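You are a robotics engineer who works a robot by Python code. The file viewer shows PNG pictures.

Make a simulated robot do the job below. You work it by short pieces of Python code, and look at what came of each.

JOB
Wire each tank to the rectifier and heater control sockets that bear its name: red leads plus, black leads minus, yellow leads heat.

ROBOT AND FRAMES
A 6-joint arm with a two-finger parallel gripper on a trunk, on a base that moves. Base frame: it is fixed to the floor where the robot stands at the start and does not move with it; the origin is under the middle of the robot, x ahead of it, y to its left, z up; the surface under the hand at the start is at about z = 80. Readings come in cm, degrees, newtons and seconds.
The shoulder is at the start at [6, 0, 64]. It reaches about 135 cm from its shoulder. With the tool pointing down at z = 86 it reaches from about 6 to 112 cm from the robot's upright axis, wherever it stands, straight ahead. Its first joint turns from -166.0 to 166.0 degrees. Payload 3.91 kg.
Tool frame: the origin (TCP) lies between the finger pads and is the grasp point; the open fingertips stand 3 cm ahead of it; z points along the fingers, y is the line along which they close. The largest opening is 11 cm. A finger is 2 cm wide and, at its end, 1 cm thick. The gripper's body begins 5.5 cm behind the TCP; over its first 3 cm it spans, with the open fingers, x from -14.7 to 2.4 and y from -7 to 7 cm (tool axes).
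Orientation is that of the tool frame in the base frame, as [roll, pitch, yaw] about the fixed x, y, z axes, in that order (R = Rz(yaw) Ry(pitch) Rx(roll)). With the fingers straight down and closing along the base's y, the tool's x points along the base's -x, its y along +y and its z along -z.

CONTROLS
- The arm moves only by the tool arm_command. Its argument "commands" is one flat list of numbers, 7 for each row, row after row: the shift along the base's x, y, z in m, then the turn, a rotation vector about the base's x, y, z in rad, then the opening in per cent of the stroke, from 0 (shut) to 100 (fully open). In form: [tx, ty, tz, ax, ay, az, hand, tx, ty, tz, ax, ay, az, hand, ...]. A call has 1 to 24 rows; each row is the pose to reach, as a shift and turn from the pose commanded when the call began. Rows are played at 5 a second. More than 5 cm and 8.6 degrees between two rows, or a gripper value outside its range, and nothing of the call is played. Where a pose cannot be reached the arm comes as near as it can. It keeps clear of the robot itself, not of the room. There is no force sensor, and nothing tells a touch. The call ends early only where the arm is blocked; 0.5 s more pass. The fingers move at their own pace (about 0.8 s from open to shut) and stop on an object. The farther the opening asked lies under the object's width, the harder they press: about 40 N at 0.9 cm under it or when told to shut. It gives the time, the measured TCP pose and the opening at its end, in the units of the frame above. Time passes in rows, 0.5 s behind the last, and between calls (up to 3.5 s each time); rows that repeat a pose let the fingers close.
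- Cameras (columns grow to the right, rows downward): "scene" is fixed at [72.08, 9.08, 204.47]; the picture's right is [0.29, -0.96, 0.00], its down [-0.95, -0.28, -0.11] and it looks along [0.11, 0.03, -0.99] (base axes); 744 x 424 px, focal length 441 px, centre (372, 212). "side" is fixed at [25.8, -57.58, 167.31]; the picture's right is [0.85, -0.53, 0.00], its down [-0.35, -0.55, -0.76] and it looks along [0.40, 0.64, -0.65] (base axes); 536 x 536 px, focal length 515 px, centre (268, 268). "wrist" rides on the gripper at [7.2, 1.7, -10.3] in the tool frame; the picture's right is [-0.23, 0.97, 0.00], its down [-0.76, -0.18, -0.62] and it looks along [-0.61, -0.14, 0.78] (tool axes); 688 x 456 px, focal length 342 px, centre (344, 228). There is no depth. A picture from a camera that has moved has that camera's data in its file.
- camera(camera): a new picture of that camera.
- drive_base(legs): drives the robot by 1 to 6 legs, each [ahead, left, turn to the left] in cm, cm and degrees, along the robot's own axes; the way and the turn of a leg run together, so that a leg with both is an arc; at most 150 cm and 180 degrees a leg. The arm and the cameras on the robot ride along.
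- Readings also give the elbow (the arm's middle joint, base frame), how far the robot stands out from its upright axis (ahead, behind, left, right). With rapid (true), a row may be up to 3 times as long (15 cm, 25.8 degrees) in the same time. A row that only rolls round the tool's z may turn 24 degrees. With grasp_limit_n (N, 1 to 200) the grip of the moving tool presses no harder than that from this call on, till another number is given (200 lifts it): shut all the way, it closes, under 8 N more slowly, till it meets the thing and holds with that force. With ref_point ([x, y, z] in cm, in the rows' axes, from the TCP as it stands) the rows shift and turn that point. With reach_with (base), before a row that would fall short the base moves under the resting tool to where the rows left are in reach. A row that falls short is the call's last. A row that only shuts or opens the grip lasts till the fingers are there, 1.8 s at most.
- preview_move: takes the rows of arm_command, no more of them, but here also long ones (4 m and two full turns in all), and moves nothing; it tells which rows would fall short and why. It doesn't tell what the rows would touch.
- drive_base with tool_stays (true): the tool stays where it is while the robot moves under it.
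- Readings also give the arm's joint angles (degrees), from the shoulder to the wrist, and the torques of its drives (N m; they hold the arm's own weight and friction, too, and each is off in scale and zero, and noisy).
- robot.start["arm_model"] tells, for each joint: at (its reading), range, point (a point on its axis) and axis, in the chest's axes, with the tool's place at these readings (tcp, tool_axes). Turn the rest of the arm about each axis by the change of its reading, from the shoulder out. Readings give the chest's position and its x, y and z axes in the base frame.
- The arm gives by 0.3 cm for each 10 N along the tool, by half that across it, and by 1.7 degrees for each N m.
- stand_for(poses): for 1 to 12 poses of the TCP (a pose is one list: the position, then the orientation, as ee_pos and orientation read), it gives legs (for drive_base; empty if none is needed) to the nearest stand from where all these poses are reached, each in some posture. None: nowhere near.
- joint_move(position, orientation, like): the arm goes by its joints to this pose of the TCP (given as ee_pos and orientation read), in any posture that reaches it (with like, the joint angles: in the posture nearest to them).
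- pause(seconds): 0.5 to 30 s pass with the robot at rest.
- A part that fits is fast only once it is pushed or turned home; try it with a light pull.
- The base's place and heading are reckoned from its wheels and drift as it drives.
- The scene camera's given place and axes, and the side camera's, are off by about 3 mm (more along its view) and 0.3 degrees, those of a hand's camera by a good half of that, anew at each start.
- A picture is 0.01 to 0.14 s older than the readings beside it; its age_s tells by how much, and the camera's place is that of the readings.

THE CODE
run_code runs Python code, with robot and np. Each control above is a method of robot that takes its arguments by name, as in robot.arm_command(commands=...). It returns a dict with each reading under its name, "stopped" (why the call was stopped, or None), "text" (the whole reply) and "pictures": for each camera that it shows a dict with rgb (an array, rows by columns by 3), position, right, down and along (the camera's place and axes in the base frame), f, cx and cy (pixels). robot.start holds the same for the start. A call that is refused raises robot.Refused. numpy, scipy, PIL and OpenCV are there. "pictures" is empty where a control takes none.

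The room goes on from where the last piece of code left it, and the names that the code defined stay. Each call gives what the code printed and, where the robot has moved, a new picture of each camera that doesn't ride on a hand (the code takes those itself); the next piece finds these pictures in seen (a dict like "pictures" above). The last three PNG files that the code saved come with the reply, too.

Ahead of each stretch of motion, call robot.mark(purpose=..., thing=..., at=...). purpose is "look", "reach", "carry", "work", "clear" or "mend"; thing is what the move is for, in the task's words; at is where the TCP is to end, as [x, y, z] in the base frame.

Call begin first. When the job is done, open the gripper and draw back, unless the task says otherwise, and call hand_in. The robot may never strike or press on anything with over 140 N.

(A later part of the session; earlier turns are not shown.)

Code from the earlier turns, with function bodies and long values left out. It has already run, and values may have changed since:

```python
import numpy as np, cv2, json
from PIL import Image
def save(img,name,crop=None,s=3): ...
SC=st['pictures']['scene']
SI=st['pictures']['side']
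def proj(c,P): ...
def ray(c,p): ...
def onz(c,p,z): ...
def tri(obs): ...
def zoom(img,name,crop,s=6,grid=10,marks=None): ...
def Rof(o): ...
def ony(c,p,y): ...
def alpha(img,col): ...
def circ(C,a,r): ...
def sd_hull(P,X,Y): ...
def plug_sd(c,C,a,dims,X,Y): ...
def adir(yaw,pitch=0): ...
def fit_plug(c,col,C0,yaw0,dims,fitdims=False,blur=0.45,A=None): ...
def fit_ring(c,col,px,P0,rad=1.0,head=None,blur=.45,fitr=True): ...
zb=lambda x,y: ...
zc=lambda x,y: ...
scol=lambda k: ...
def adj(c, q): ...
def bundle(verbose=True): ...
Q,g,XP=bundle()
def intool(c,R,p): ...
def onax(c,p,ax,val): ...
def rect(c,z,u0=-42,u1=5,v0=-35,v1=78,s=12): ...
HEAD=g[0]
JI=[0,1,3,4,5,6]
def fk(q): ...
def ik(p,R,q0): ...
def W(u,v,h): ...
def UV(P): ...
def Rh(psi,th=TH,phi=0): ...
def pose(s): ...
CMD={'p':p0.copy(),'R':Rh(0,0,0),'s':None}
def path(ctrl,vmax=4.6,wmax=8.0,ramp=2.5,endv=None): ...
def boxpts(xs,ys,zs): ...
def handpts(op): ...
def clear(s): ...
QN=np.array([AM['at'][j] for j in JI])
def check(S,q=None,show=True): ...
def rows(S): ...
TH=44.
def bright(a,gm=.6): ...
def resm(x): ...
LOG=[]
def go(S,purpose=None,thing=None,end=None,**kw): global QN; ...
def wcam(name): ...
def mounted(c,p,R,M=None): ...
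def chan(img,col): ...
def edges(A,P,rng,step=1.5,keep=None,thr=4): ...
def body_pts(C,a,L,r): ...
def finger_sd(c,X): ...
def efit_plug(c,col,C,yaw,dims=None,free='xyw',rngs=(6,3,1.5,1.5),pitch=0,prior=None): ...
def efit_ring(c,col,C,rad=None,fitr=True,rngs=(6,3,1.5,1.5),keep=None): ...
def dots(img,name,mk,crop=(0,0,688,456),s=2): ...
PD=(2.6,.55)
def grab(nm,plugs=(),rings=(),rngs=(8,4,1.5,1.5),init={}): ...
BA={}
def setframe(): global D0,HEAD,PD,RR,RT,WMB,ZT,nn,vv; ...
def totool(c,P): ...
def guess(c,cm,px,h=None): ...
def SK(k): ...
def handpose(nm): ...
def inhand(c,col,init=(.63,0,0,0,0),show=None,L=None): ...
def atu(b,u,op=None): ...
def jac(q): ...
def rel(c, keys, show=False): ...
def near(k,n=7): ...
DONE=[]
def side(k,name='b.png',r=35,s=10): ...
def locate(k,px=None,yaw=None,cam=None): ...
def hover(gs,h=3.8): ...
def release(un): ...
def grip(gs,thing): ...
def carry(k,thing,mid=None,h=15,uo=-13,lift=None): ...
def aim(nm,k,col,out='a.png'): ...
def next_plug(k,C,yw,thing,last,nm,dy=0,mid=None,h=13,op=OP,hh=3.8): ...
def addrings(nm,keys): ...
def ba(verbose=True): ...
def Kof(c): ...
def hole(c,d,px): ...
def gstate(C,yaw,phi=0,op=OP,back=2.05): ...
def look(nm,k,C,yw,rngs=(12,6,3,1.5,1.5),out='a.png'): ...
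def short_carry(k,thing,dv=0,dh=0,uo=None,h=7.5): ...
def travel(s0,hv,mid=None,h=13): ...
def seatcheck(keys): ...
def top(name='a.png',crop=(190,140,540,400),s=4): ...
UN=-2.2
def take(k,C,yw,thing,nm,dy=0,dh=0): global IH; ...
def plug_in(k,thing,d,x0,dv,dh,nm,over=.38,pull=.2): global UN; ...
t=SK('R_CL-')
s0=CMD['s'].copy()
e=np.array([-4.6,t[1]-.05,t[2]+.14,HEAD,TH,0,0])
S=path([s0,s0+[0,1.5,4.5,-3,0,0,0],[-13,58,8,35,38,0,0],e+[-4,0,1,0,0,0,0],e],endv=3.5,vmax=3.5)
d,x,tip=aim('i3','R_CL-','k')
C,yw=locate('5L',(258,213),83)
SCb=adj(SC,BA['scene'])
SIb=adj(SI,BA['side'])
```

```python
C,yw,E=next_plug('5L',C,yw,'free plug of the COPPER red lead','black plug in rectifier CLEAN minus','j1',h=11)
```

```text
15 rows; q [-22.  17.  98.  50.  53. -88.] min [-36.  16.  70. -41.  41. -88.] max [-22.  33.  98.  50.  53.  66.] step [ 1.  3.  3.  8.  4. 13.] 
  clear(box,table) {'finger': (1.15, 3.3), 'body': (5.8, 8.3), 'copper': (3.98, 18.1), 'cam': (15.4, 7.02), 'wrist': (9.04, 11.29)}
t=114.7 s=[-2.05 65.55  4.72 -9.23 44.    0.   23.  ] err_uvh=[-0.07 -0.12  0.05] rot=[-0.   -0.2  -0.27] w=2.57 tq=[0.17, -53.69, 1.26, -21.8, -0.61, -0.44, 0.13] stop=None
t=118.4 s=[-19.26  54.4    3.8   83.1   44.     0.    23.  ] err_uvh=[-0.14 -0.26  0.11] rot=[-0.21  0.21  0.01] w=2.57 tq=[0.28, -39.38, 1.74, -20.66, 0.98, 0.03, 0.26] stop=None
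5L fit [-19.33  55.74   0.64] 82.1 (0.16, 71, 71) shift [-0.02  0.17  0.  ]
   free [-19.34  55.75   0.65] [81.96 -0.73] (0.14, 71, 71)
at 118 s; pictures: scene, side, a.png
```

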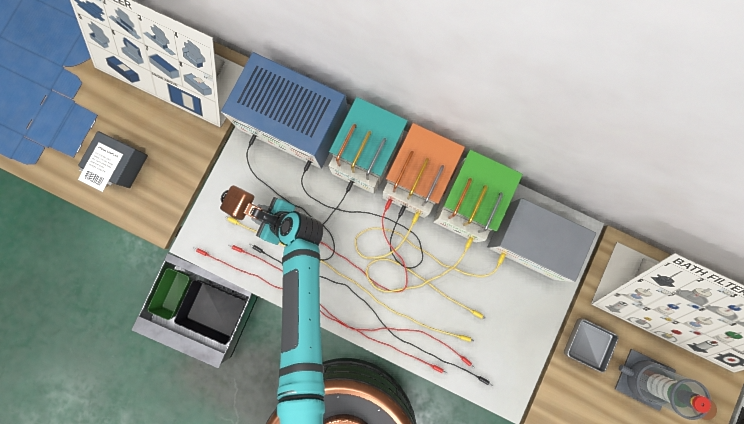

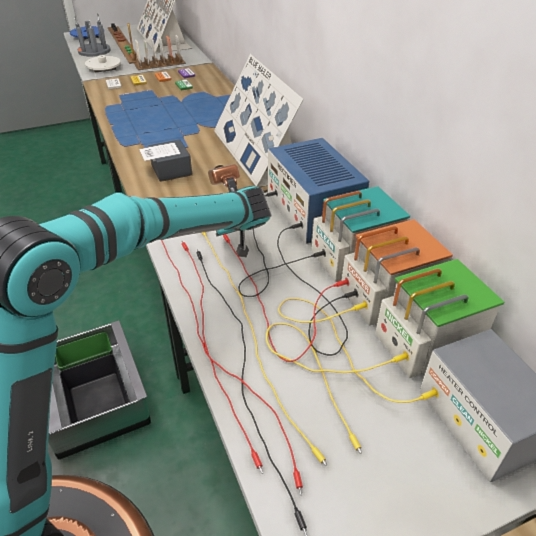

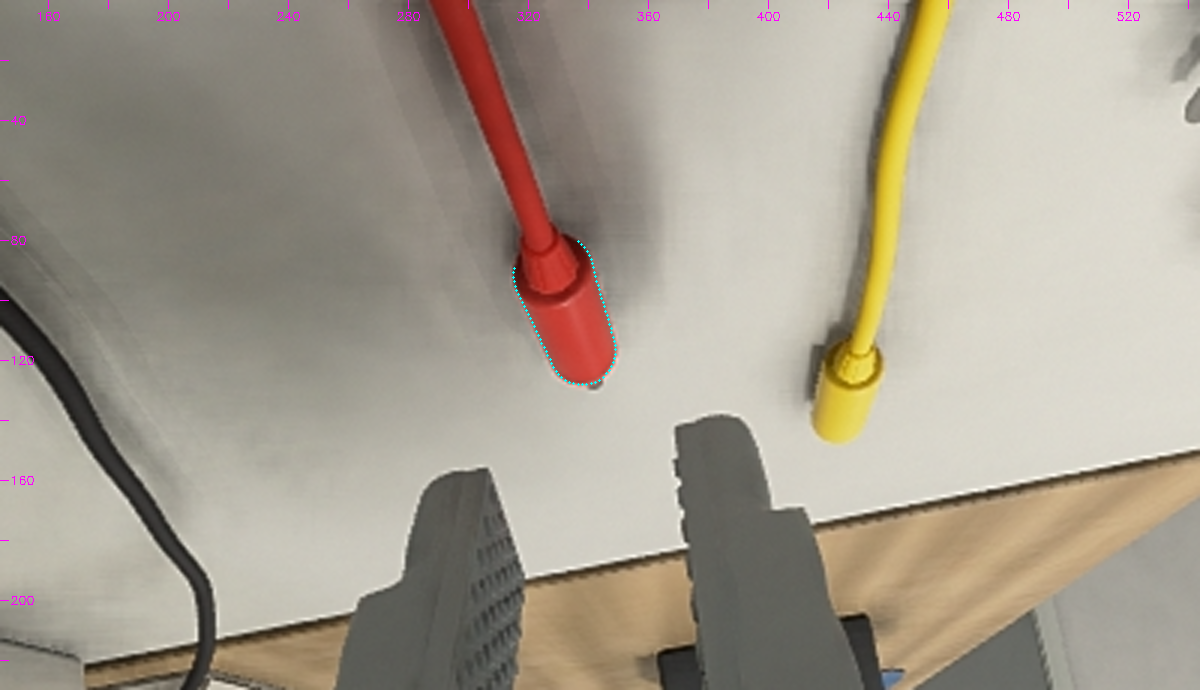

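```python
take('5L',C+adir(yw)*.08,yw,'free plug of the COPPER red lead','j2')
def short_carry(k,thing,dv=0,dh=0,uo=None,h=8.5):
    t=SK(k);s0=CMD['s'].copy();e=np.array([-4.6,t[1]+dv,t[2]+dh,HEAD,TH,0,0])
    m=(s0+e)/2;m[0]=min(m[0],-10) if uo is None else uo;m[2]=h;m[3]=HEAD+.4*(s0[3]-HEAD);m[4]=30
    S=path([s0,s0+[0,0,4.5,.06*(HEAD-s0[3]),-2,0,0],m,e+[-3.5,0,1.8,0,0,0,0],e],endv=3.5,vmax=4);check(S)
    return go(S,'carry',thing,end=atu(e,-2))
short_carry('R_CO+','red lead to rectifier COPPER plus',dv=-.04,dh=.11)
d,x,tip=aim('j3','R_CO+','r')
```

```text
5 rows; q [-22.  18.  99.  52.  50. -90.] min [-22.  16.  98.  50.  50. -90.] max [-22.  18.  99.  52.  53. -88.] step [0. 1. 1. 1. 1. 1.] 
  clear(box,table) {'finger': (16.31, 0.14), 'body': (13.37, 5.14), 'copper': (15.29, 14.94), 'cam': (18.91, 3.86), 'wrist': (13.61, 8.13)}
t=120.0 s=[-19.32  55.16   0.64  82.1   44.     0.     0.  ] err_uvh=[-0.02 -0.19  0.24] rot=[-0.3  -0.01  0.2 ] w=1.06 tq=[0.19, -40.26, 1.46, -20.91, 0.88, 0.08, 0.3] stop=None
in hand [ 0.5   0.02 -0.05 -0.86 -0.62] tip(a,y,up) [ 3.39 -0.02 -0.08] n 48 rms 0.2842057763508789
15 rows; q [-30.  23.  88. -43.  41.  66.] min [-31.  15.  88. -43.  34. -90.] max [-22.  23. 100.  51.  50.  66.] step [ 1.  2.  1.  9.  4. 14.] 
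  clear(box,table) {'finger': (3.16, 1.13), 'body': (7.92, 6.19), 'copper': (3.39, 15.9), 'cam': (17.45, 4.98), 'wrist': (10.88, 9.23)}
t=123.5 s=[-4.6  51.92  4.74 -9.23 44.    0.    0.  ] err_uvh=[-0.09 -0.07  0.06] rot=[-0.07  0.1  -0.04] w=1.06 tq=[0.28, -44.44, 1.57, -22.07, -0.66, -0.42, 0.22] stop=None
rel [-0.06 -0.02  0.02  0.02 -0.03  0.01] ['R_NI-', 'R_NI+', 'T_CL+', 'T_CLh'] K [-4.66 51.9   4.76]
in hand [ 0.59  0.   -0.1  -0.87 -1.19] tip(a,y,up) [ 3.47 -0.04 -0.16] n 41 rms 0.3240538167257992
socket [-0.   51.96  4.63] K offset [-0.06  0.13] tip offset [-0.1  -0.03]
at 123 s; pictures: scene, side, c.png, a.png
```

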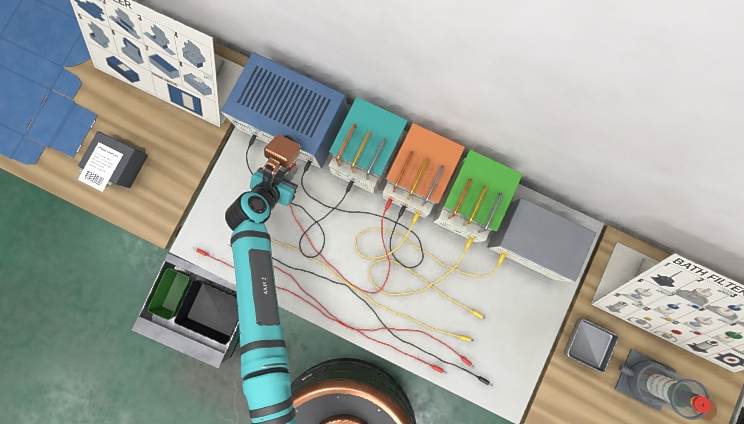

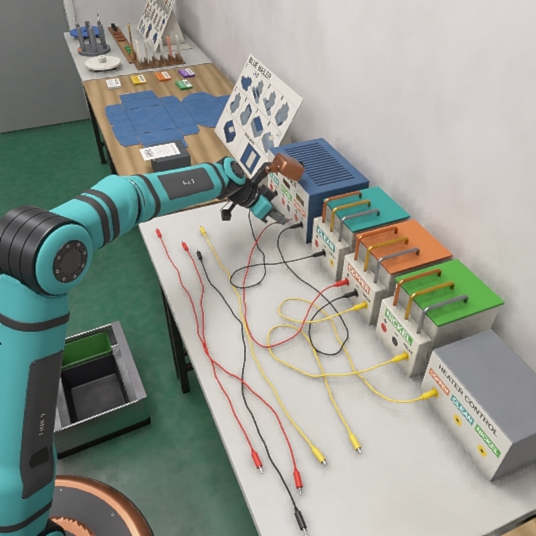

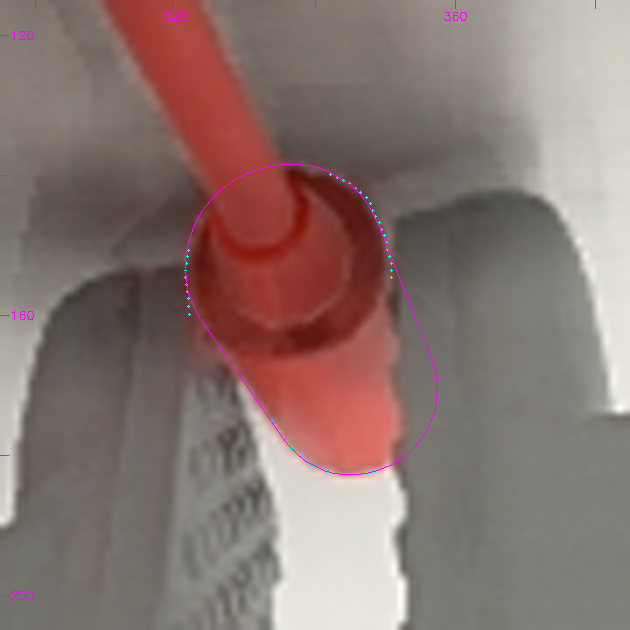

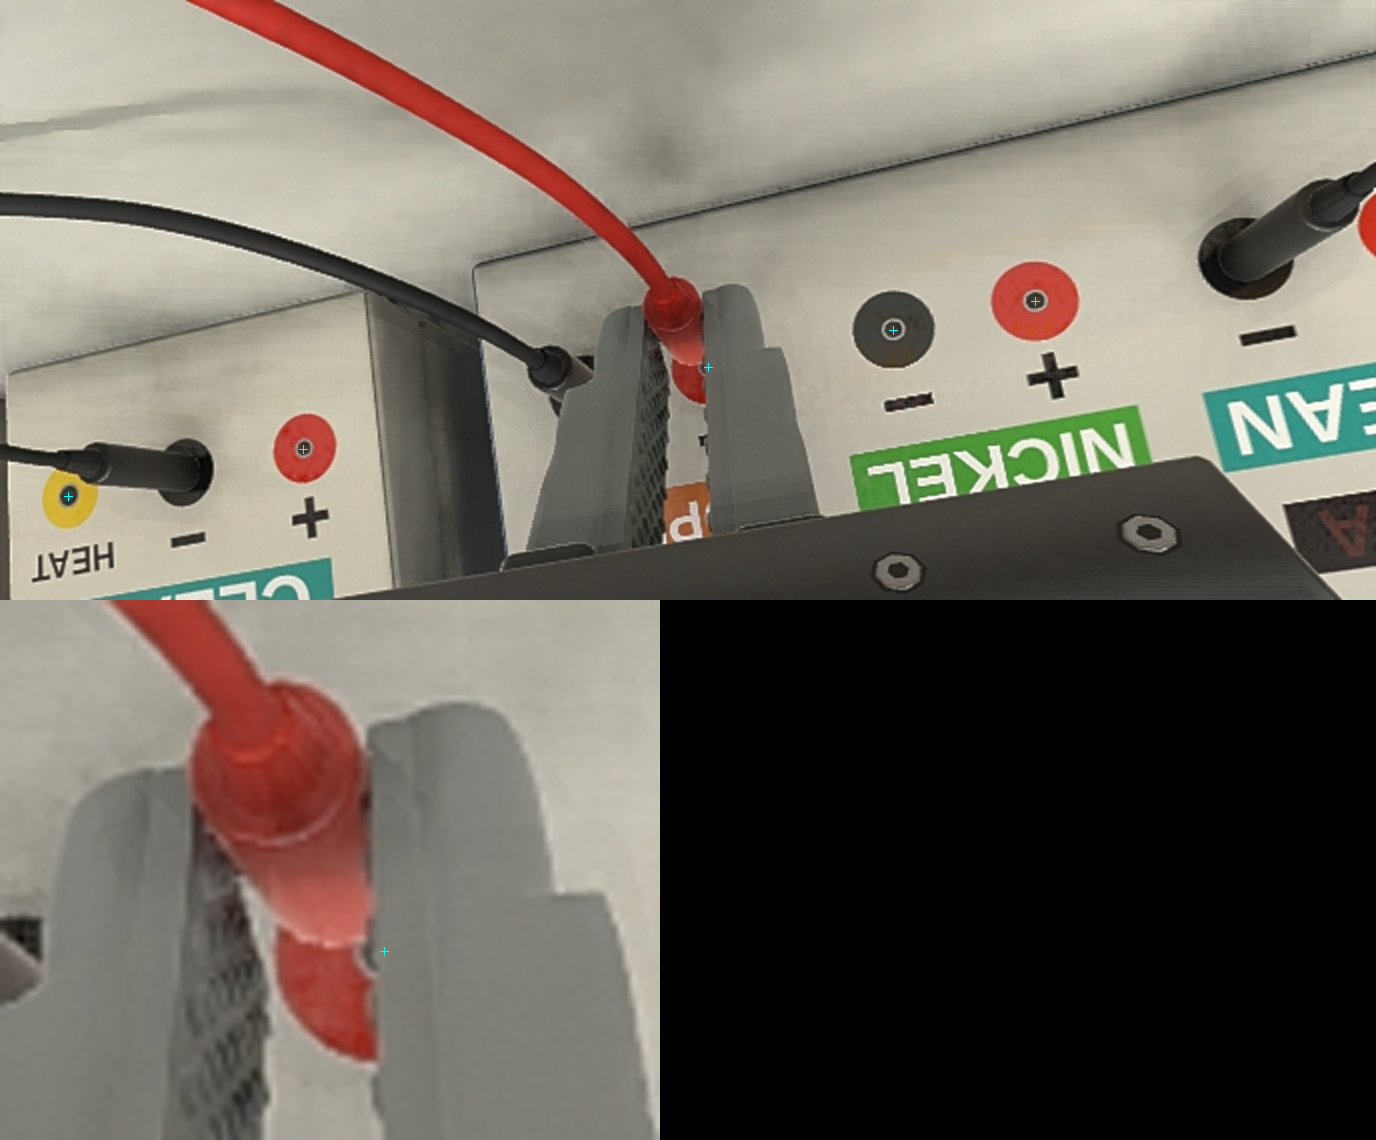

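```python
ok=plug_in('R_CO+','red plug in rectifier COPPER plus',d,.69,.08,0,'j4')
top();C,yw=locate('6L')
```

```text
t=125.3 s=[-1.64 52.    4.74 -9.23 44.    0.    0.  ] err_uvh=[-0.5  -0.08  0.22] rot=[-0.14  0.4  -0.11] w=1.06 tq=[5.08, -44.2, 1.38, -25.11, -1.73, -1.96, 0.28] stop=None
rel [-0.55  0.01  0.08 -0.12 -0.   -0.07] ['R_NI-', 'R_NI+', 'T_CL+'] K [-2.19 52.01  4.82]
seated K -2.19 expected -2.07 force 14.6
t=126.0 s=[-2.38 52.    4.74 -9.23 44.    0.    0.  ] err_uvh=[ 0.16 -0.17  0.15] rot=[-0.   -0.3  -0.07] w=1.06 tq=[-2.88, -44.89, 0.97, -18.16, 0.64, 0.45, 0.0] stop=None
rel [ 0.19 -0.    0.04  0.04 -0.58  0.08] ['R_NI-', 'R_NI+', 'T_CL+'] K [-2.19 52.    4.78]
after pull K -2.19 force -14.9 HOLDS
6L was [-24.27  61.29   0.57] 80.0 now [-24.24  61.44   0.57] 81.6 0.21
at 126 s; pictures: scene, side, b.png, a.png
```

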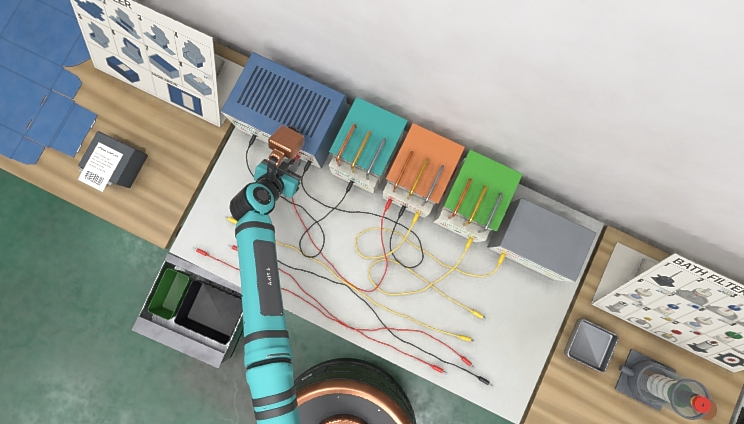

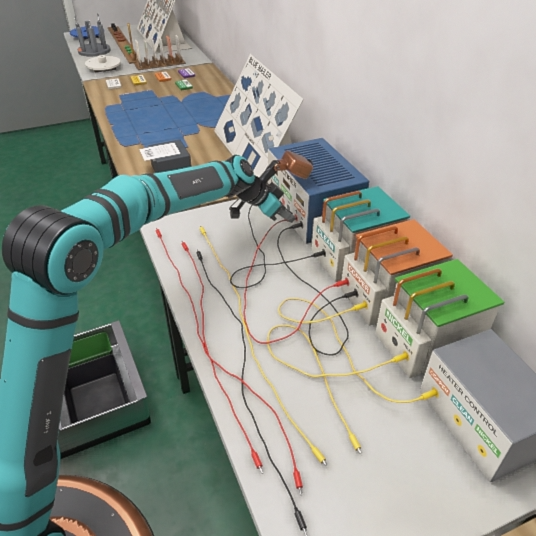

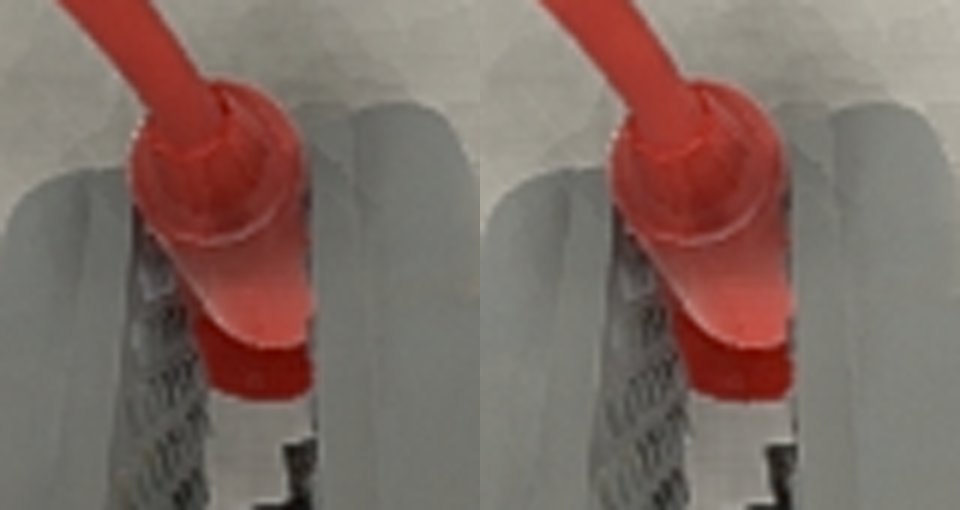

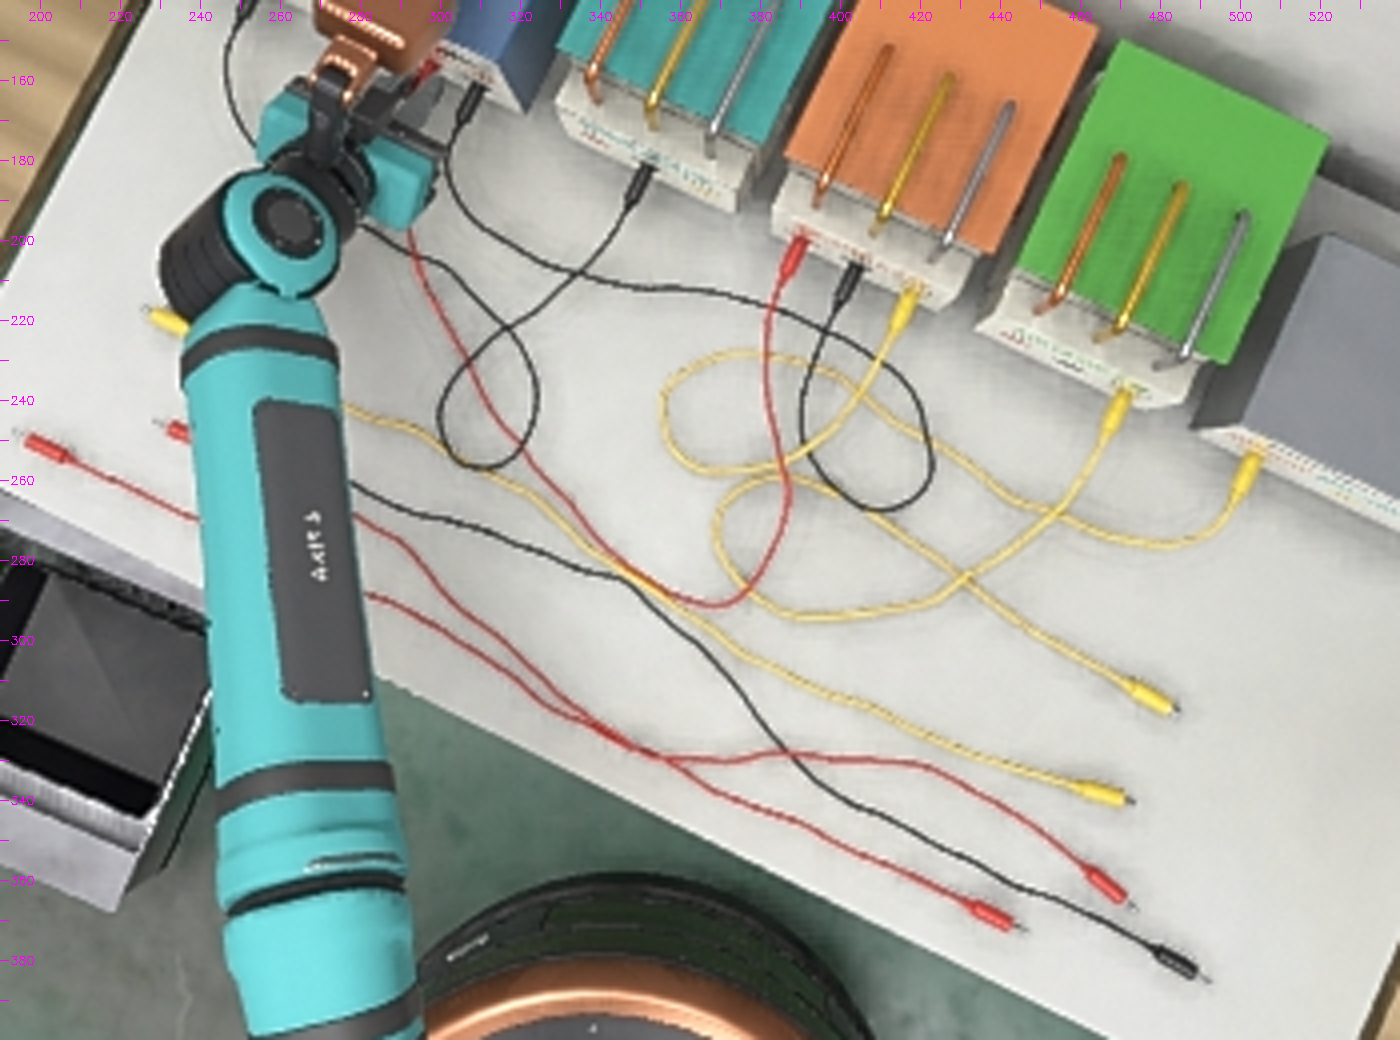

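```python
UN+=.05
C,yw,E=next_plug('6L',XP['6L'],80,'left plug of the third yellow lead','red plug in rectifier COPPER plus','k1',h=11)
```

```text
15 rows; q [-28.  15. 100.  49.  46. -82.] min [-30.  14.  85. -42.  39. -82.] max [-28.  24. 100.  49.  46.  64.] step [ 0.  2.  2.  8.  2. 12.] 
  clear(box,table) {'finger': (1.21, 3.3), 'body': (5.87, 8.3), 'copper': (3.97, 18.1), 'cam': (15.46, 7.02), 'wrist': (9.1, 11.29)}
t=126.9 s=[-2.13 52.    4.74 -9.23 44.    0.   23.  ] err_uvh=[-0.13 -0.14  0.12] rot=[-0.29 -0.    0.05] w=2.55 tq=[-0.94, -46.43, 1.39, -22.26, -0.46, -0.5, 0.15] stop=None
t=130.5 s=[-24.29  60.13   3.8   80.    44.     0.    23.  ] err_uvh=[-0.06  0.03  0.08] rot=[-0.1   0.07 -0.03] w=2.55 tq=[-0.55, -38.47, 0.92, -21.44, 0.88, -0.13, 0.16] stop=None
6L fit [-24.27  61.23   0.64] 80.0 (0.2, 73, 73) shift [-0.   -0.07  0.  ]
   free [-24.27  61.31   0.61] [79.87 -0.83] (0.13, 72, 72)
at 131 s; pictures: scene, side, a.png
```

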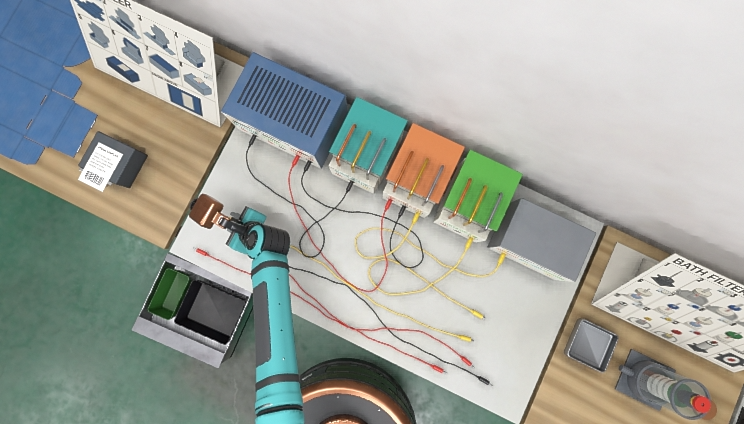

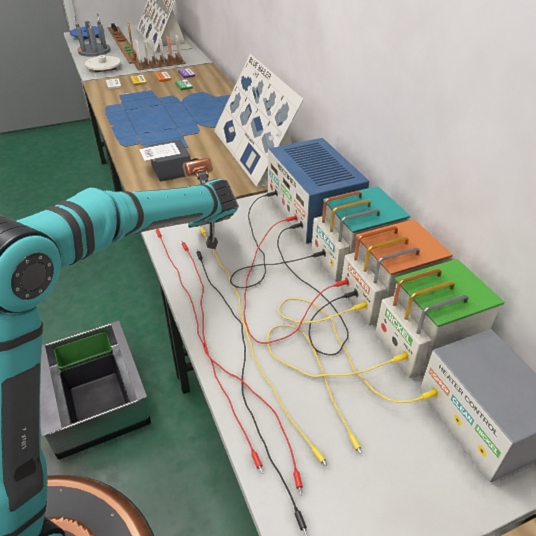

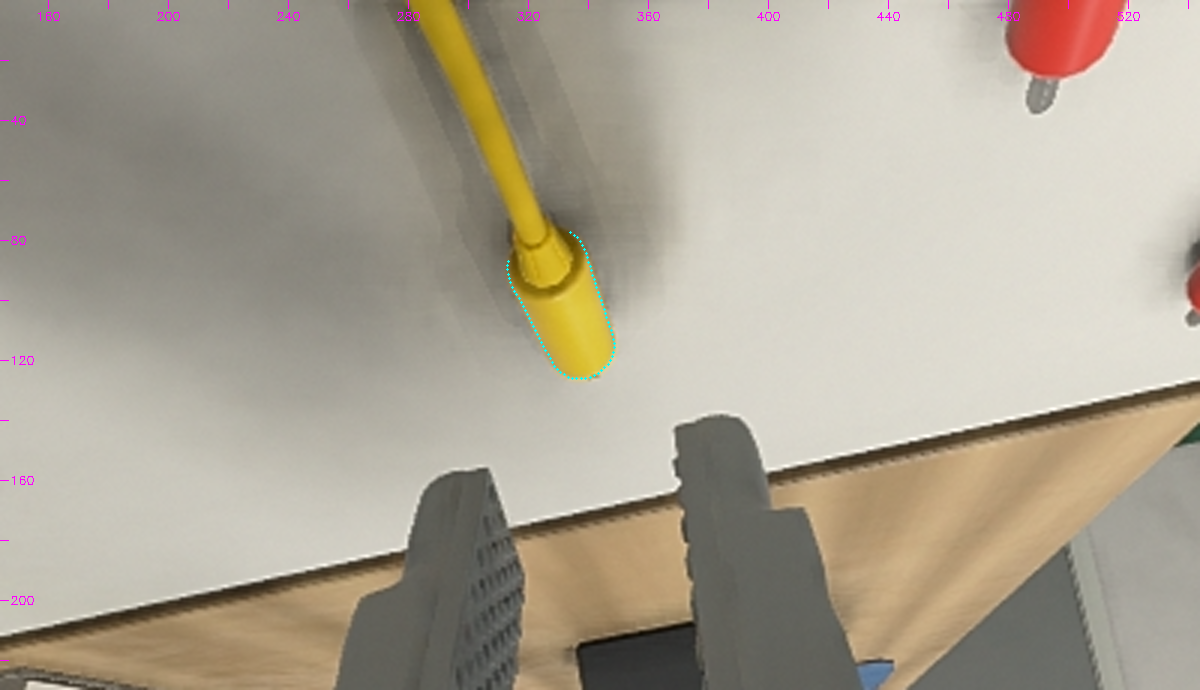

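```python
take('6L',C+adir(yw)*.1,yw,'left plug of the third yellow lead','k2',dh=-.03)
DV=.04
carry('T_CLh','yellow lead to CLEAN tank HEAT',lift=[.5,-1,7,-3,-2,0,0],mid=[[-20,42,14,25,32,0,0]])
d,x,tip=aim('k3','T_CLh','y')
```

```text
5 rows; q [-28.  17. 101.  52.  44. -85.] min [-28.  15. 100.  49.  44. -85.] max [-28.  17. 101.  52.  46. -81.] step [0. 1. 1. 1. 1. 1.] 
  clear(box,table) {'finger': (21.52, 0.11), 'body': (18.78, 5.11), 'copper': (20.34, 14.91), 'cam': (24.65, 3.83), 'wrist': (18.07, 8.1)}
t=132.2 s=[-24.28  60.66   0.61  80.    44.     0.     0.  ] err_uvh=[-0.07 -0.12  0.07] rot=[-0.1   0.22 -0.2 ] w=1.0 tq=[-0.73, -38.89, 1.29, -20.91, 0.79, -0.07, 0.2] stop=None
in hand [ 0.59  0.02  0.01 -0.27  0.02] tip(a,y,up) [3.47 0.01 0.01] n 43 rms 0.2643578251703765
16 rows; q [-17.  12. 103. -39.  29.  54.] min [-28.   4. 100. -39.  29. -84.] max [-17.  16. 106.  51.  44.  55.] step [ 1.  3.  1. 10.  2. 13.] 
  clear(box,table) {'finger': (3.16, 1.22), 'body': (8.11, 6.26), 'copper': (2.94, 16.0), 'cam': (17.45, 5.03), 'wrist': (11.93, 9.28)}
t=135.9 s=[-4.6  31.09  4.63 -9.23 44.    0.    0.  ] err_uvh=[-0.09 -0.07  0.06] rot=[-0.22 -0.    0.02] w=1.0 tq=[0.23, -35.21, 1.72, -21.34, -0.44, -0.7, 0.25] stop=None
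rel [-0.15 -0.01  0.02 -0.21 -0.02  0.01] ['T_CL+', 'T_NI+'] K [-4.75 31.08  4.65]
in hand [ 0.69  0.01 -0.02 -0.02 -0.09] tip(a,y,up) [ 3.57  0.   -0.03] n 32 rms 0.30454730874125524
socket [-0.   31.05  4.63] K offset [0.03 0.02] tip offset [ 0.04 -0.01]
at 136 s; pictures: scene, side, c.png, a.png
```

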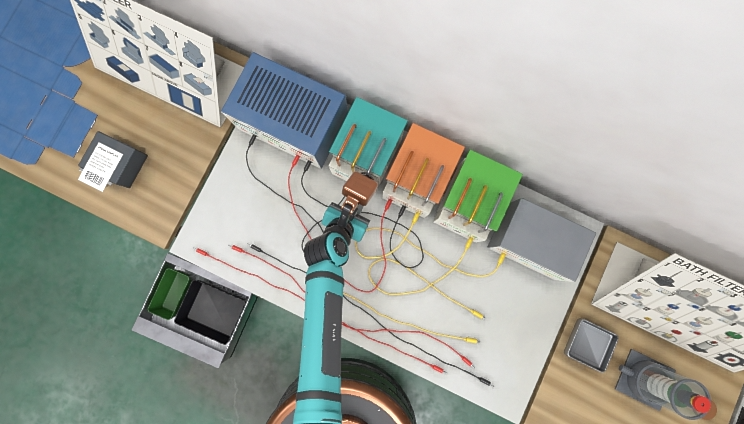

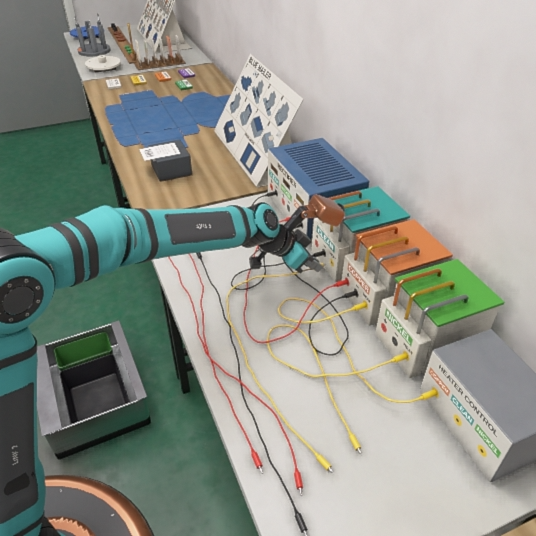

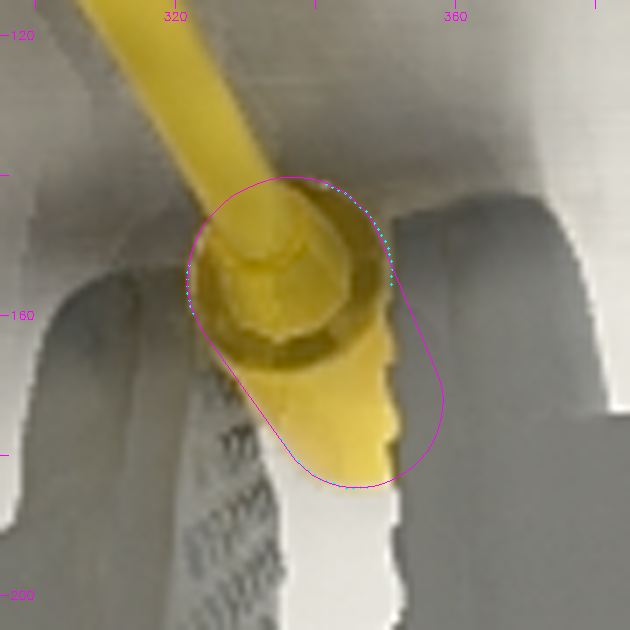

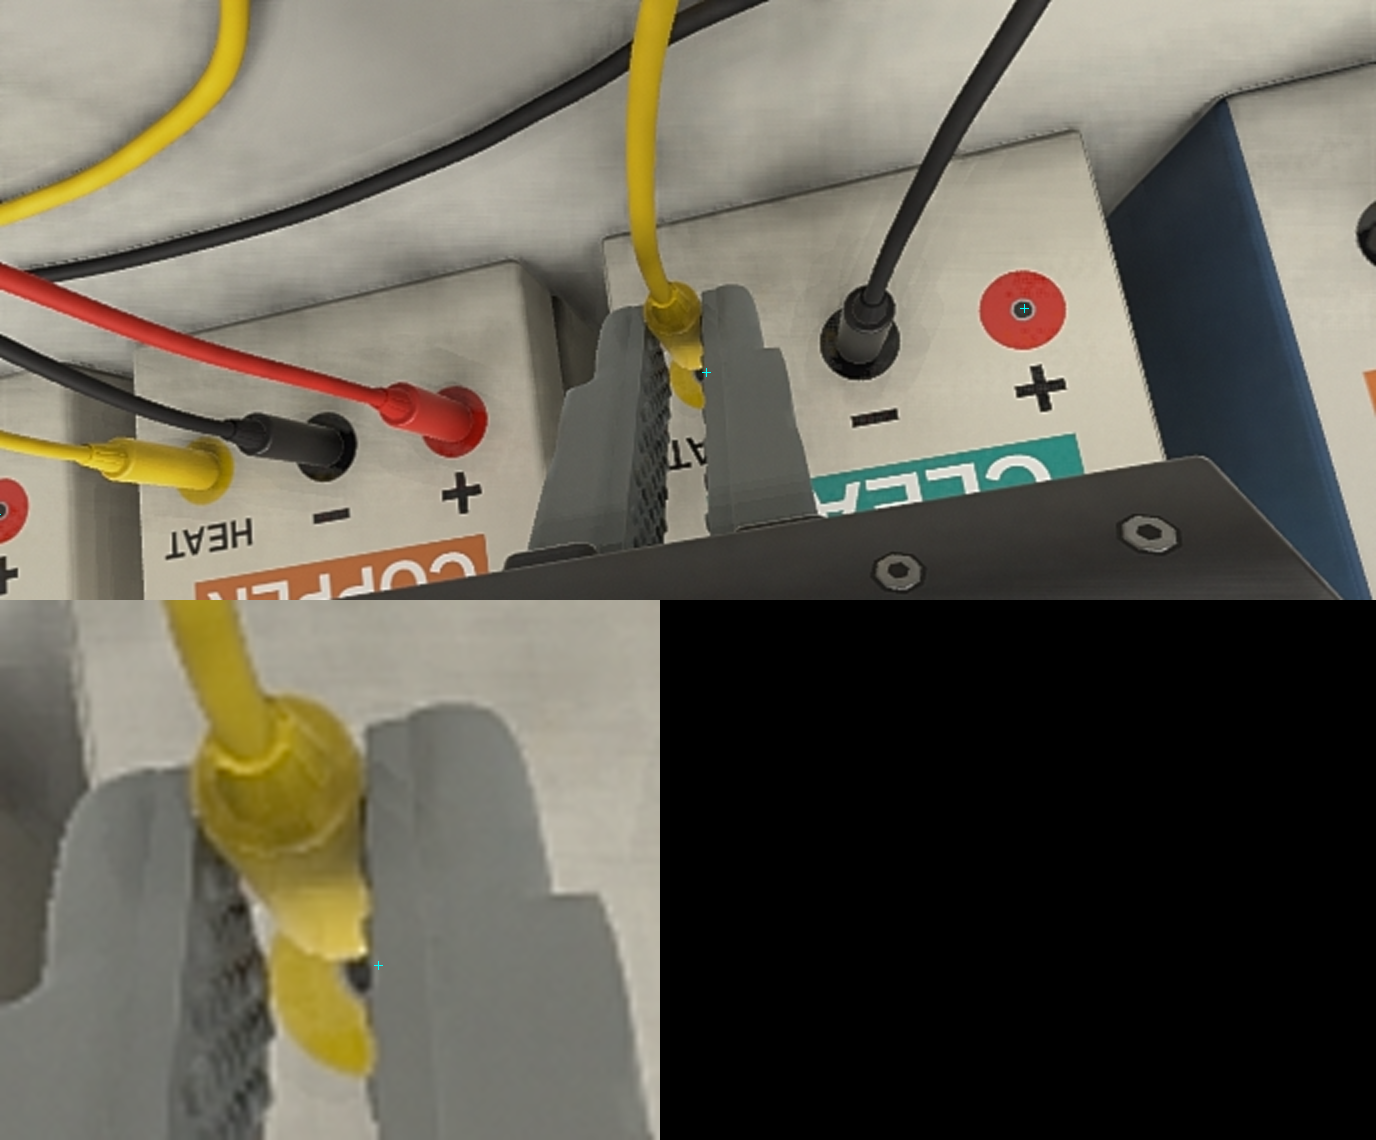

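```python
ok=plug_in('T_CLh','yellow plug in CLEAN tank HEAT',d,.76,-.04,0,'k4',pull=.13)
top();C,yw=locate('4R',(478,314),-107);locate('6R',(473,340),-90);
```

```text
t=137.7 s=[-1.61 31.05  4.63 -9.23 44.    0.    0.  ] err_uvh=[-0.6   0.03  0.16] rot=[-0.29  0.9  -0.15] w=1.06 tq=[4.61, -35.61, 1.62, -28.48, -1.84, -3.03, 0.25] stop=None
rel [-0.61  0.01 -0.01 -0.    0.16  0.1 ] ['T_CL+'] K [-2.23 31.05  4.62]
seated K -2.23 expected -2.14 force 21.9
t=138.4 s=[-2.25 31.05  4.63 -9.23 44.    0.    0.  ] err_uvh=[0.   0.01 0.12] rot=[-0.14  0.1   0.09] w=1.06 tq=[2.03, -37.0, 1.38, -21.37, -0.1, -0.32, -0.08] stop=None
rel [ 0.01  0.02 -0.    0.01  0.03 -0.  ] ['T_CL+'] K [-2.24 31.07  4.63]
after pull K -2.24 force -1.0 HOLDS
4R was [-16.43  -5.86   0.57] -106.1 now [-17.97 -11.91   0.57] -103.1 0.06
6R was [-24.93 -11.79   0.57] -99.2 now [-25.08 -13.24   0.57] -83.8 0.06
at 138 s; pictures: scene, side, b.png, a.png
```

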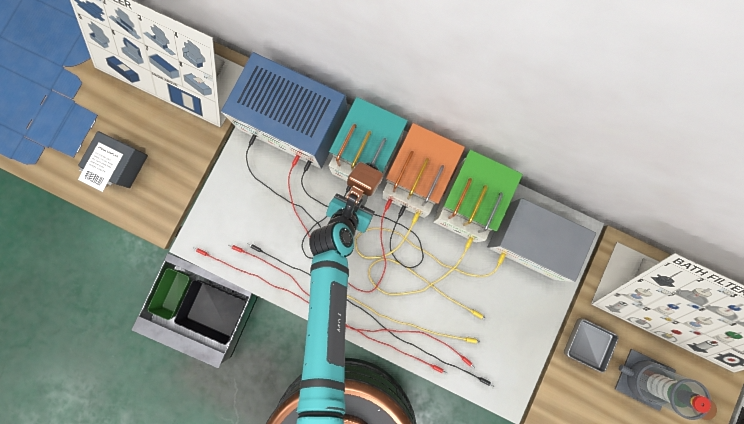

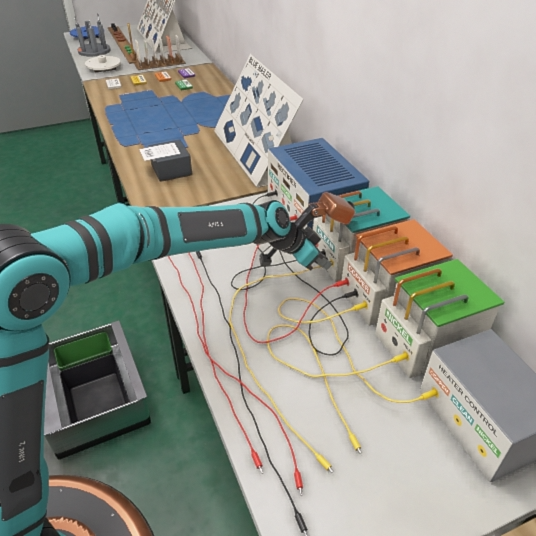

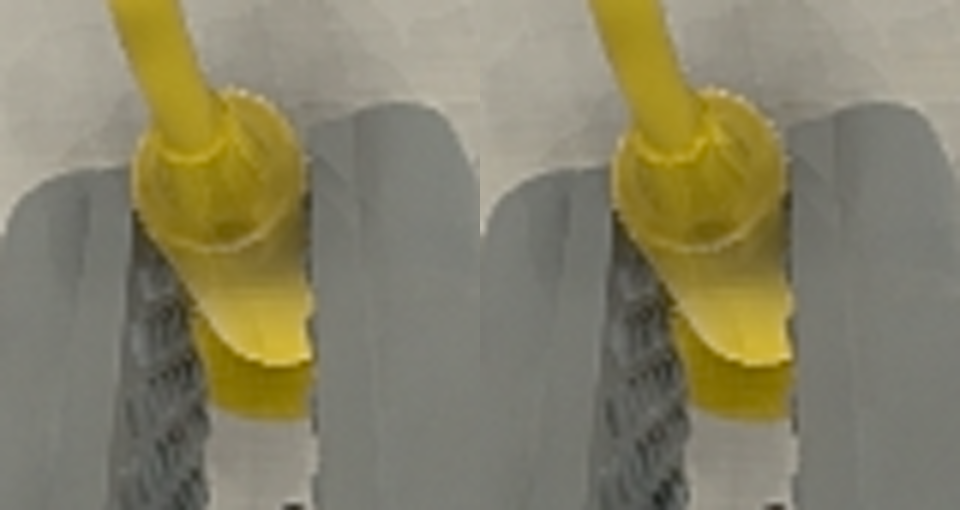

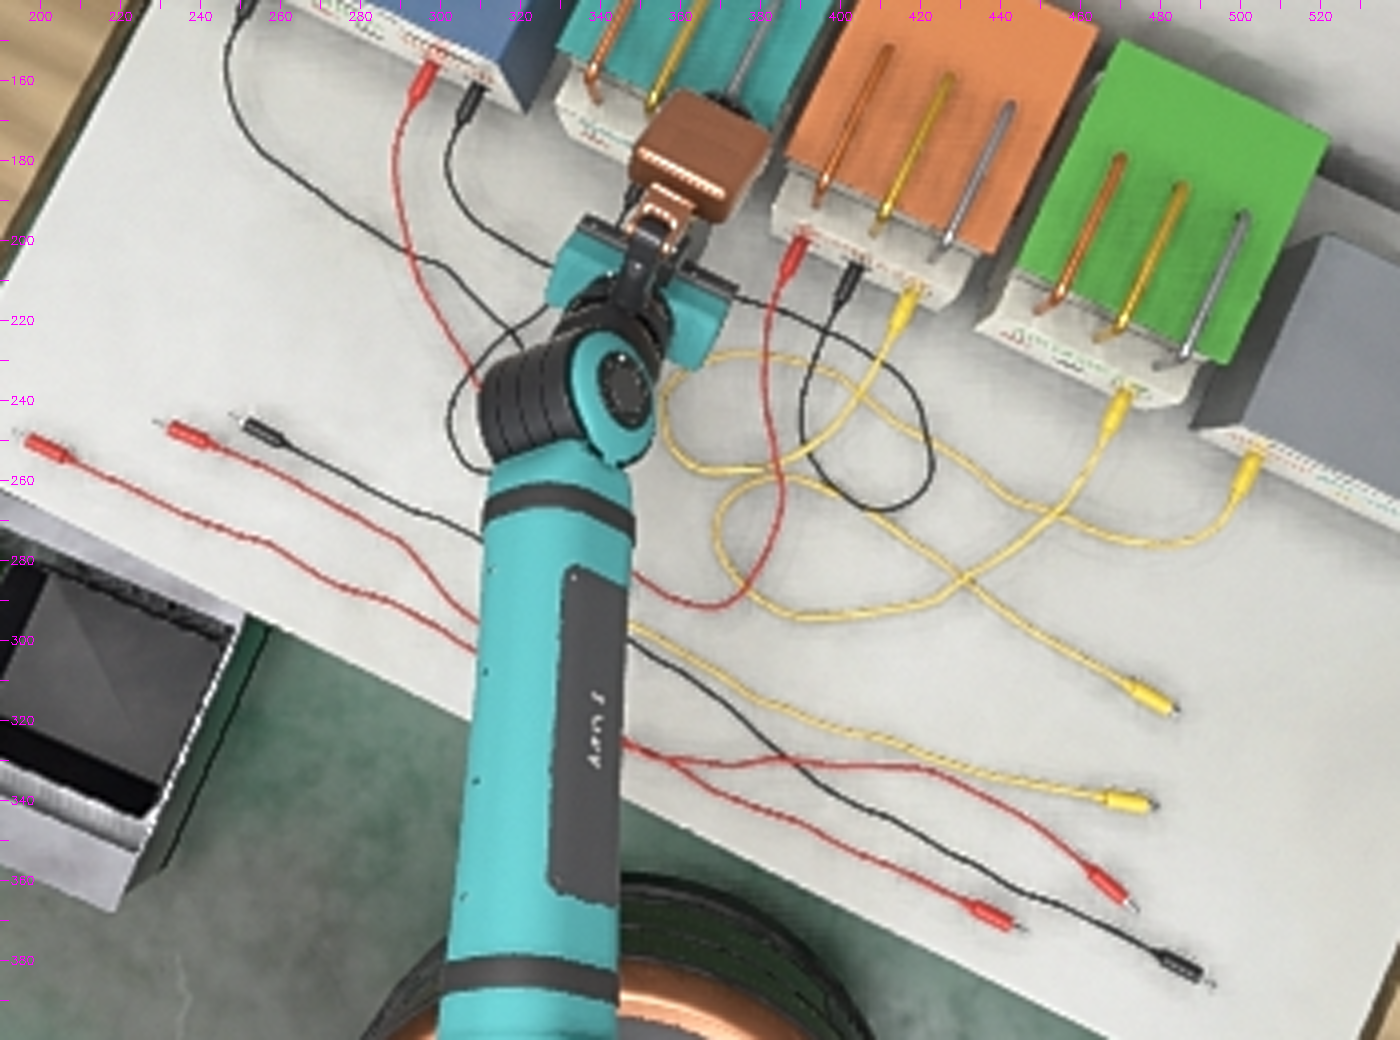

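```python
s=CMD['s'].copy();s[0]-=.12
go([s],'work','yellow plug in CLEAN tank HEAT: light pull')
c=wcam('k4q');d2=rel(c,near('T_CLh',8))
assert CMD['s'][0]+d2[0]>-2.32
def plug_in(k,thing,d,x0,dv,dh,nm,over=.38,pull=.12):
    global UN
    s0=CMD['s'].copy();b=s0.copy();b[1]+=dv;b[2]+=dh;b[3]=HEAD
    Ke=-(x0+PD[0]/2);UN=Ke-d[0];r0=LOG[-1][1]
    us=[b[0]+.35]+list(np.linspace(b[0]+.35,UN-.9,4)[1:])+[UN-.5,UN-.15,UN+.15,UN+over]
    def force(r):
        J=jac(QN)[[2,4],0];dt=(np.array(r['joint torques'])-r0['joint torques'])[JI][[2,4]];w_=np.array([1,4.])
        return float((J*dt*w_).sum()/(J*J*w_).sum())
    r=go([atu(b,u) for u in us],'work',thing+': press home')
    c=wcam(nm+'h');d1=rel(c,near(k,8));Kh=CMD['s'][0]+d1[0]
    print('seated K',round(Kh,2),'expected',round(Ke,2),'force',round(force(r),1))
    if r['stopped'] or abs(Kh-Ke)>.25 or force(r)<7:
        print('NOT SEATED AS EXPECTED');ok=False;c2=c
    else:
        UN=Kh+.08
        r=go([atu(b,UN+.05),atu(b,Kh-pull)],'work',thing+': light pull')
        c2=wcam(nm+'p');d2=rel(c2,near(k,8));Kp=CMD['s'][0]+d2[0];ok=Kp>Kh-.09
        print('after pull K',round(Kp,2),'force',round(force(r),1),'HOLDS' if ok else 'MOVED')
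        if ok: DONE.append(k)
    Image.fromarray(np.hstack([zoom(bright(q['rgb'],.75),None,(300,125,380,210),6,grid=0) for q in(c,c2)])).save('b.png')
    return ok
UN=-2.16
C,yw,E=next_plug('4R',C,yw,'free plug of the NICKEL yellow lead','yellow plug in CLEAN tank HEAT','l1',h=14)
top('b.png')
```

```text
t=139.0 s=[-2.37 31.05  4.63 -9.23 44.    0.    0.  ] err_uvh=[ 0.11 -0.11  0.09] rot=[-0.14 -0.1   0.09] w=1.06 tq=[-0.18, -38.89, 1.92, -20.04, 0.13, 0.28, 0.05] stop=None
rel [ 0.11  0.02 -0.    0.   -0.01 -0.02] ['T_CL+'] K [-2.27 31.06  4.63]
15 rows; q [  6.   9. 108. -45.  75. 114.] min [-16.   5. 100. -45.  29.  51.] max [  6.  13. 108. -33.  76. 114.] step [2. 2. 1. 2. 6. 6.] 
  clear(box,table) {'finger': (1.26, 3.3), 'body': (6.55, 8.3), 'copper': (2.21, 18.1), 'cam': (13.61, 7.02), 'wrist': (9.94, 11.29)}
t=139.7 s=[-2.16 31.05  4.63 -9.23 44.    0.   23.  ] err_uvh=[-0.1  -0.16  0.14] rot=[-0.22 -0.1   0.12] w=2.56 tq=[-0.24, -36.71, 1.47, -22.09, -0.28, -0.61, 0.27] stop=None
t=144.1 s=[ -17.89  -10.74    3.8  -103.11   44.      0.     23.  ] err_uvh=[ 0.02 -0.15  0.  ] rot=[ 0.2   0.06 -0.16] w=2.56 tq=[-0.5, -30.7, 1.89, -20.21, -0.93, 0.36, 0.23] stop=None
4R fit [-18.06 -11.96   0.64] -102.9 (0.21, 72, 72) shift [-0.09 -0.05  0.  ]
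   free [-18.03 -11.84   0.72] [-103.18   -1.56] (0.16, 72, 72)
at 144 s; pictures: scene, side, a.png, b.png
```

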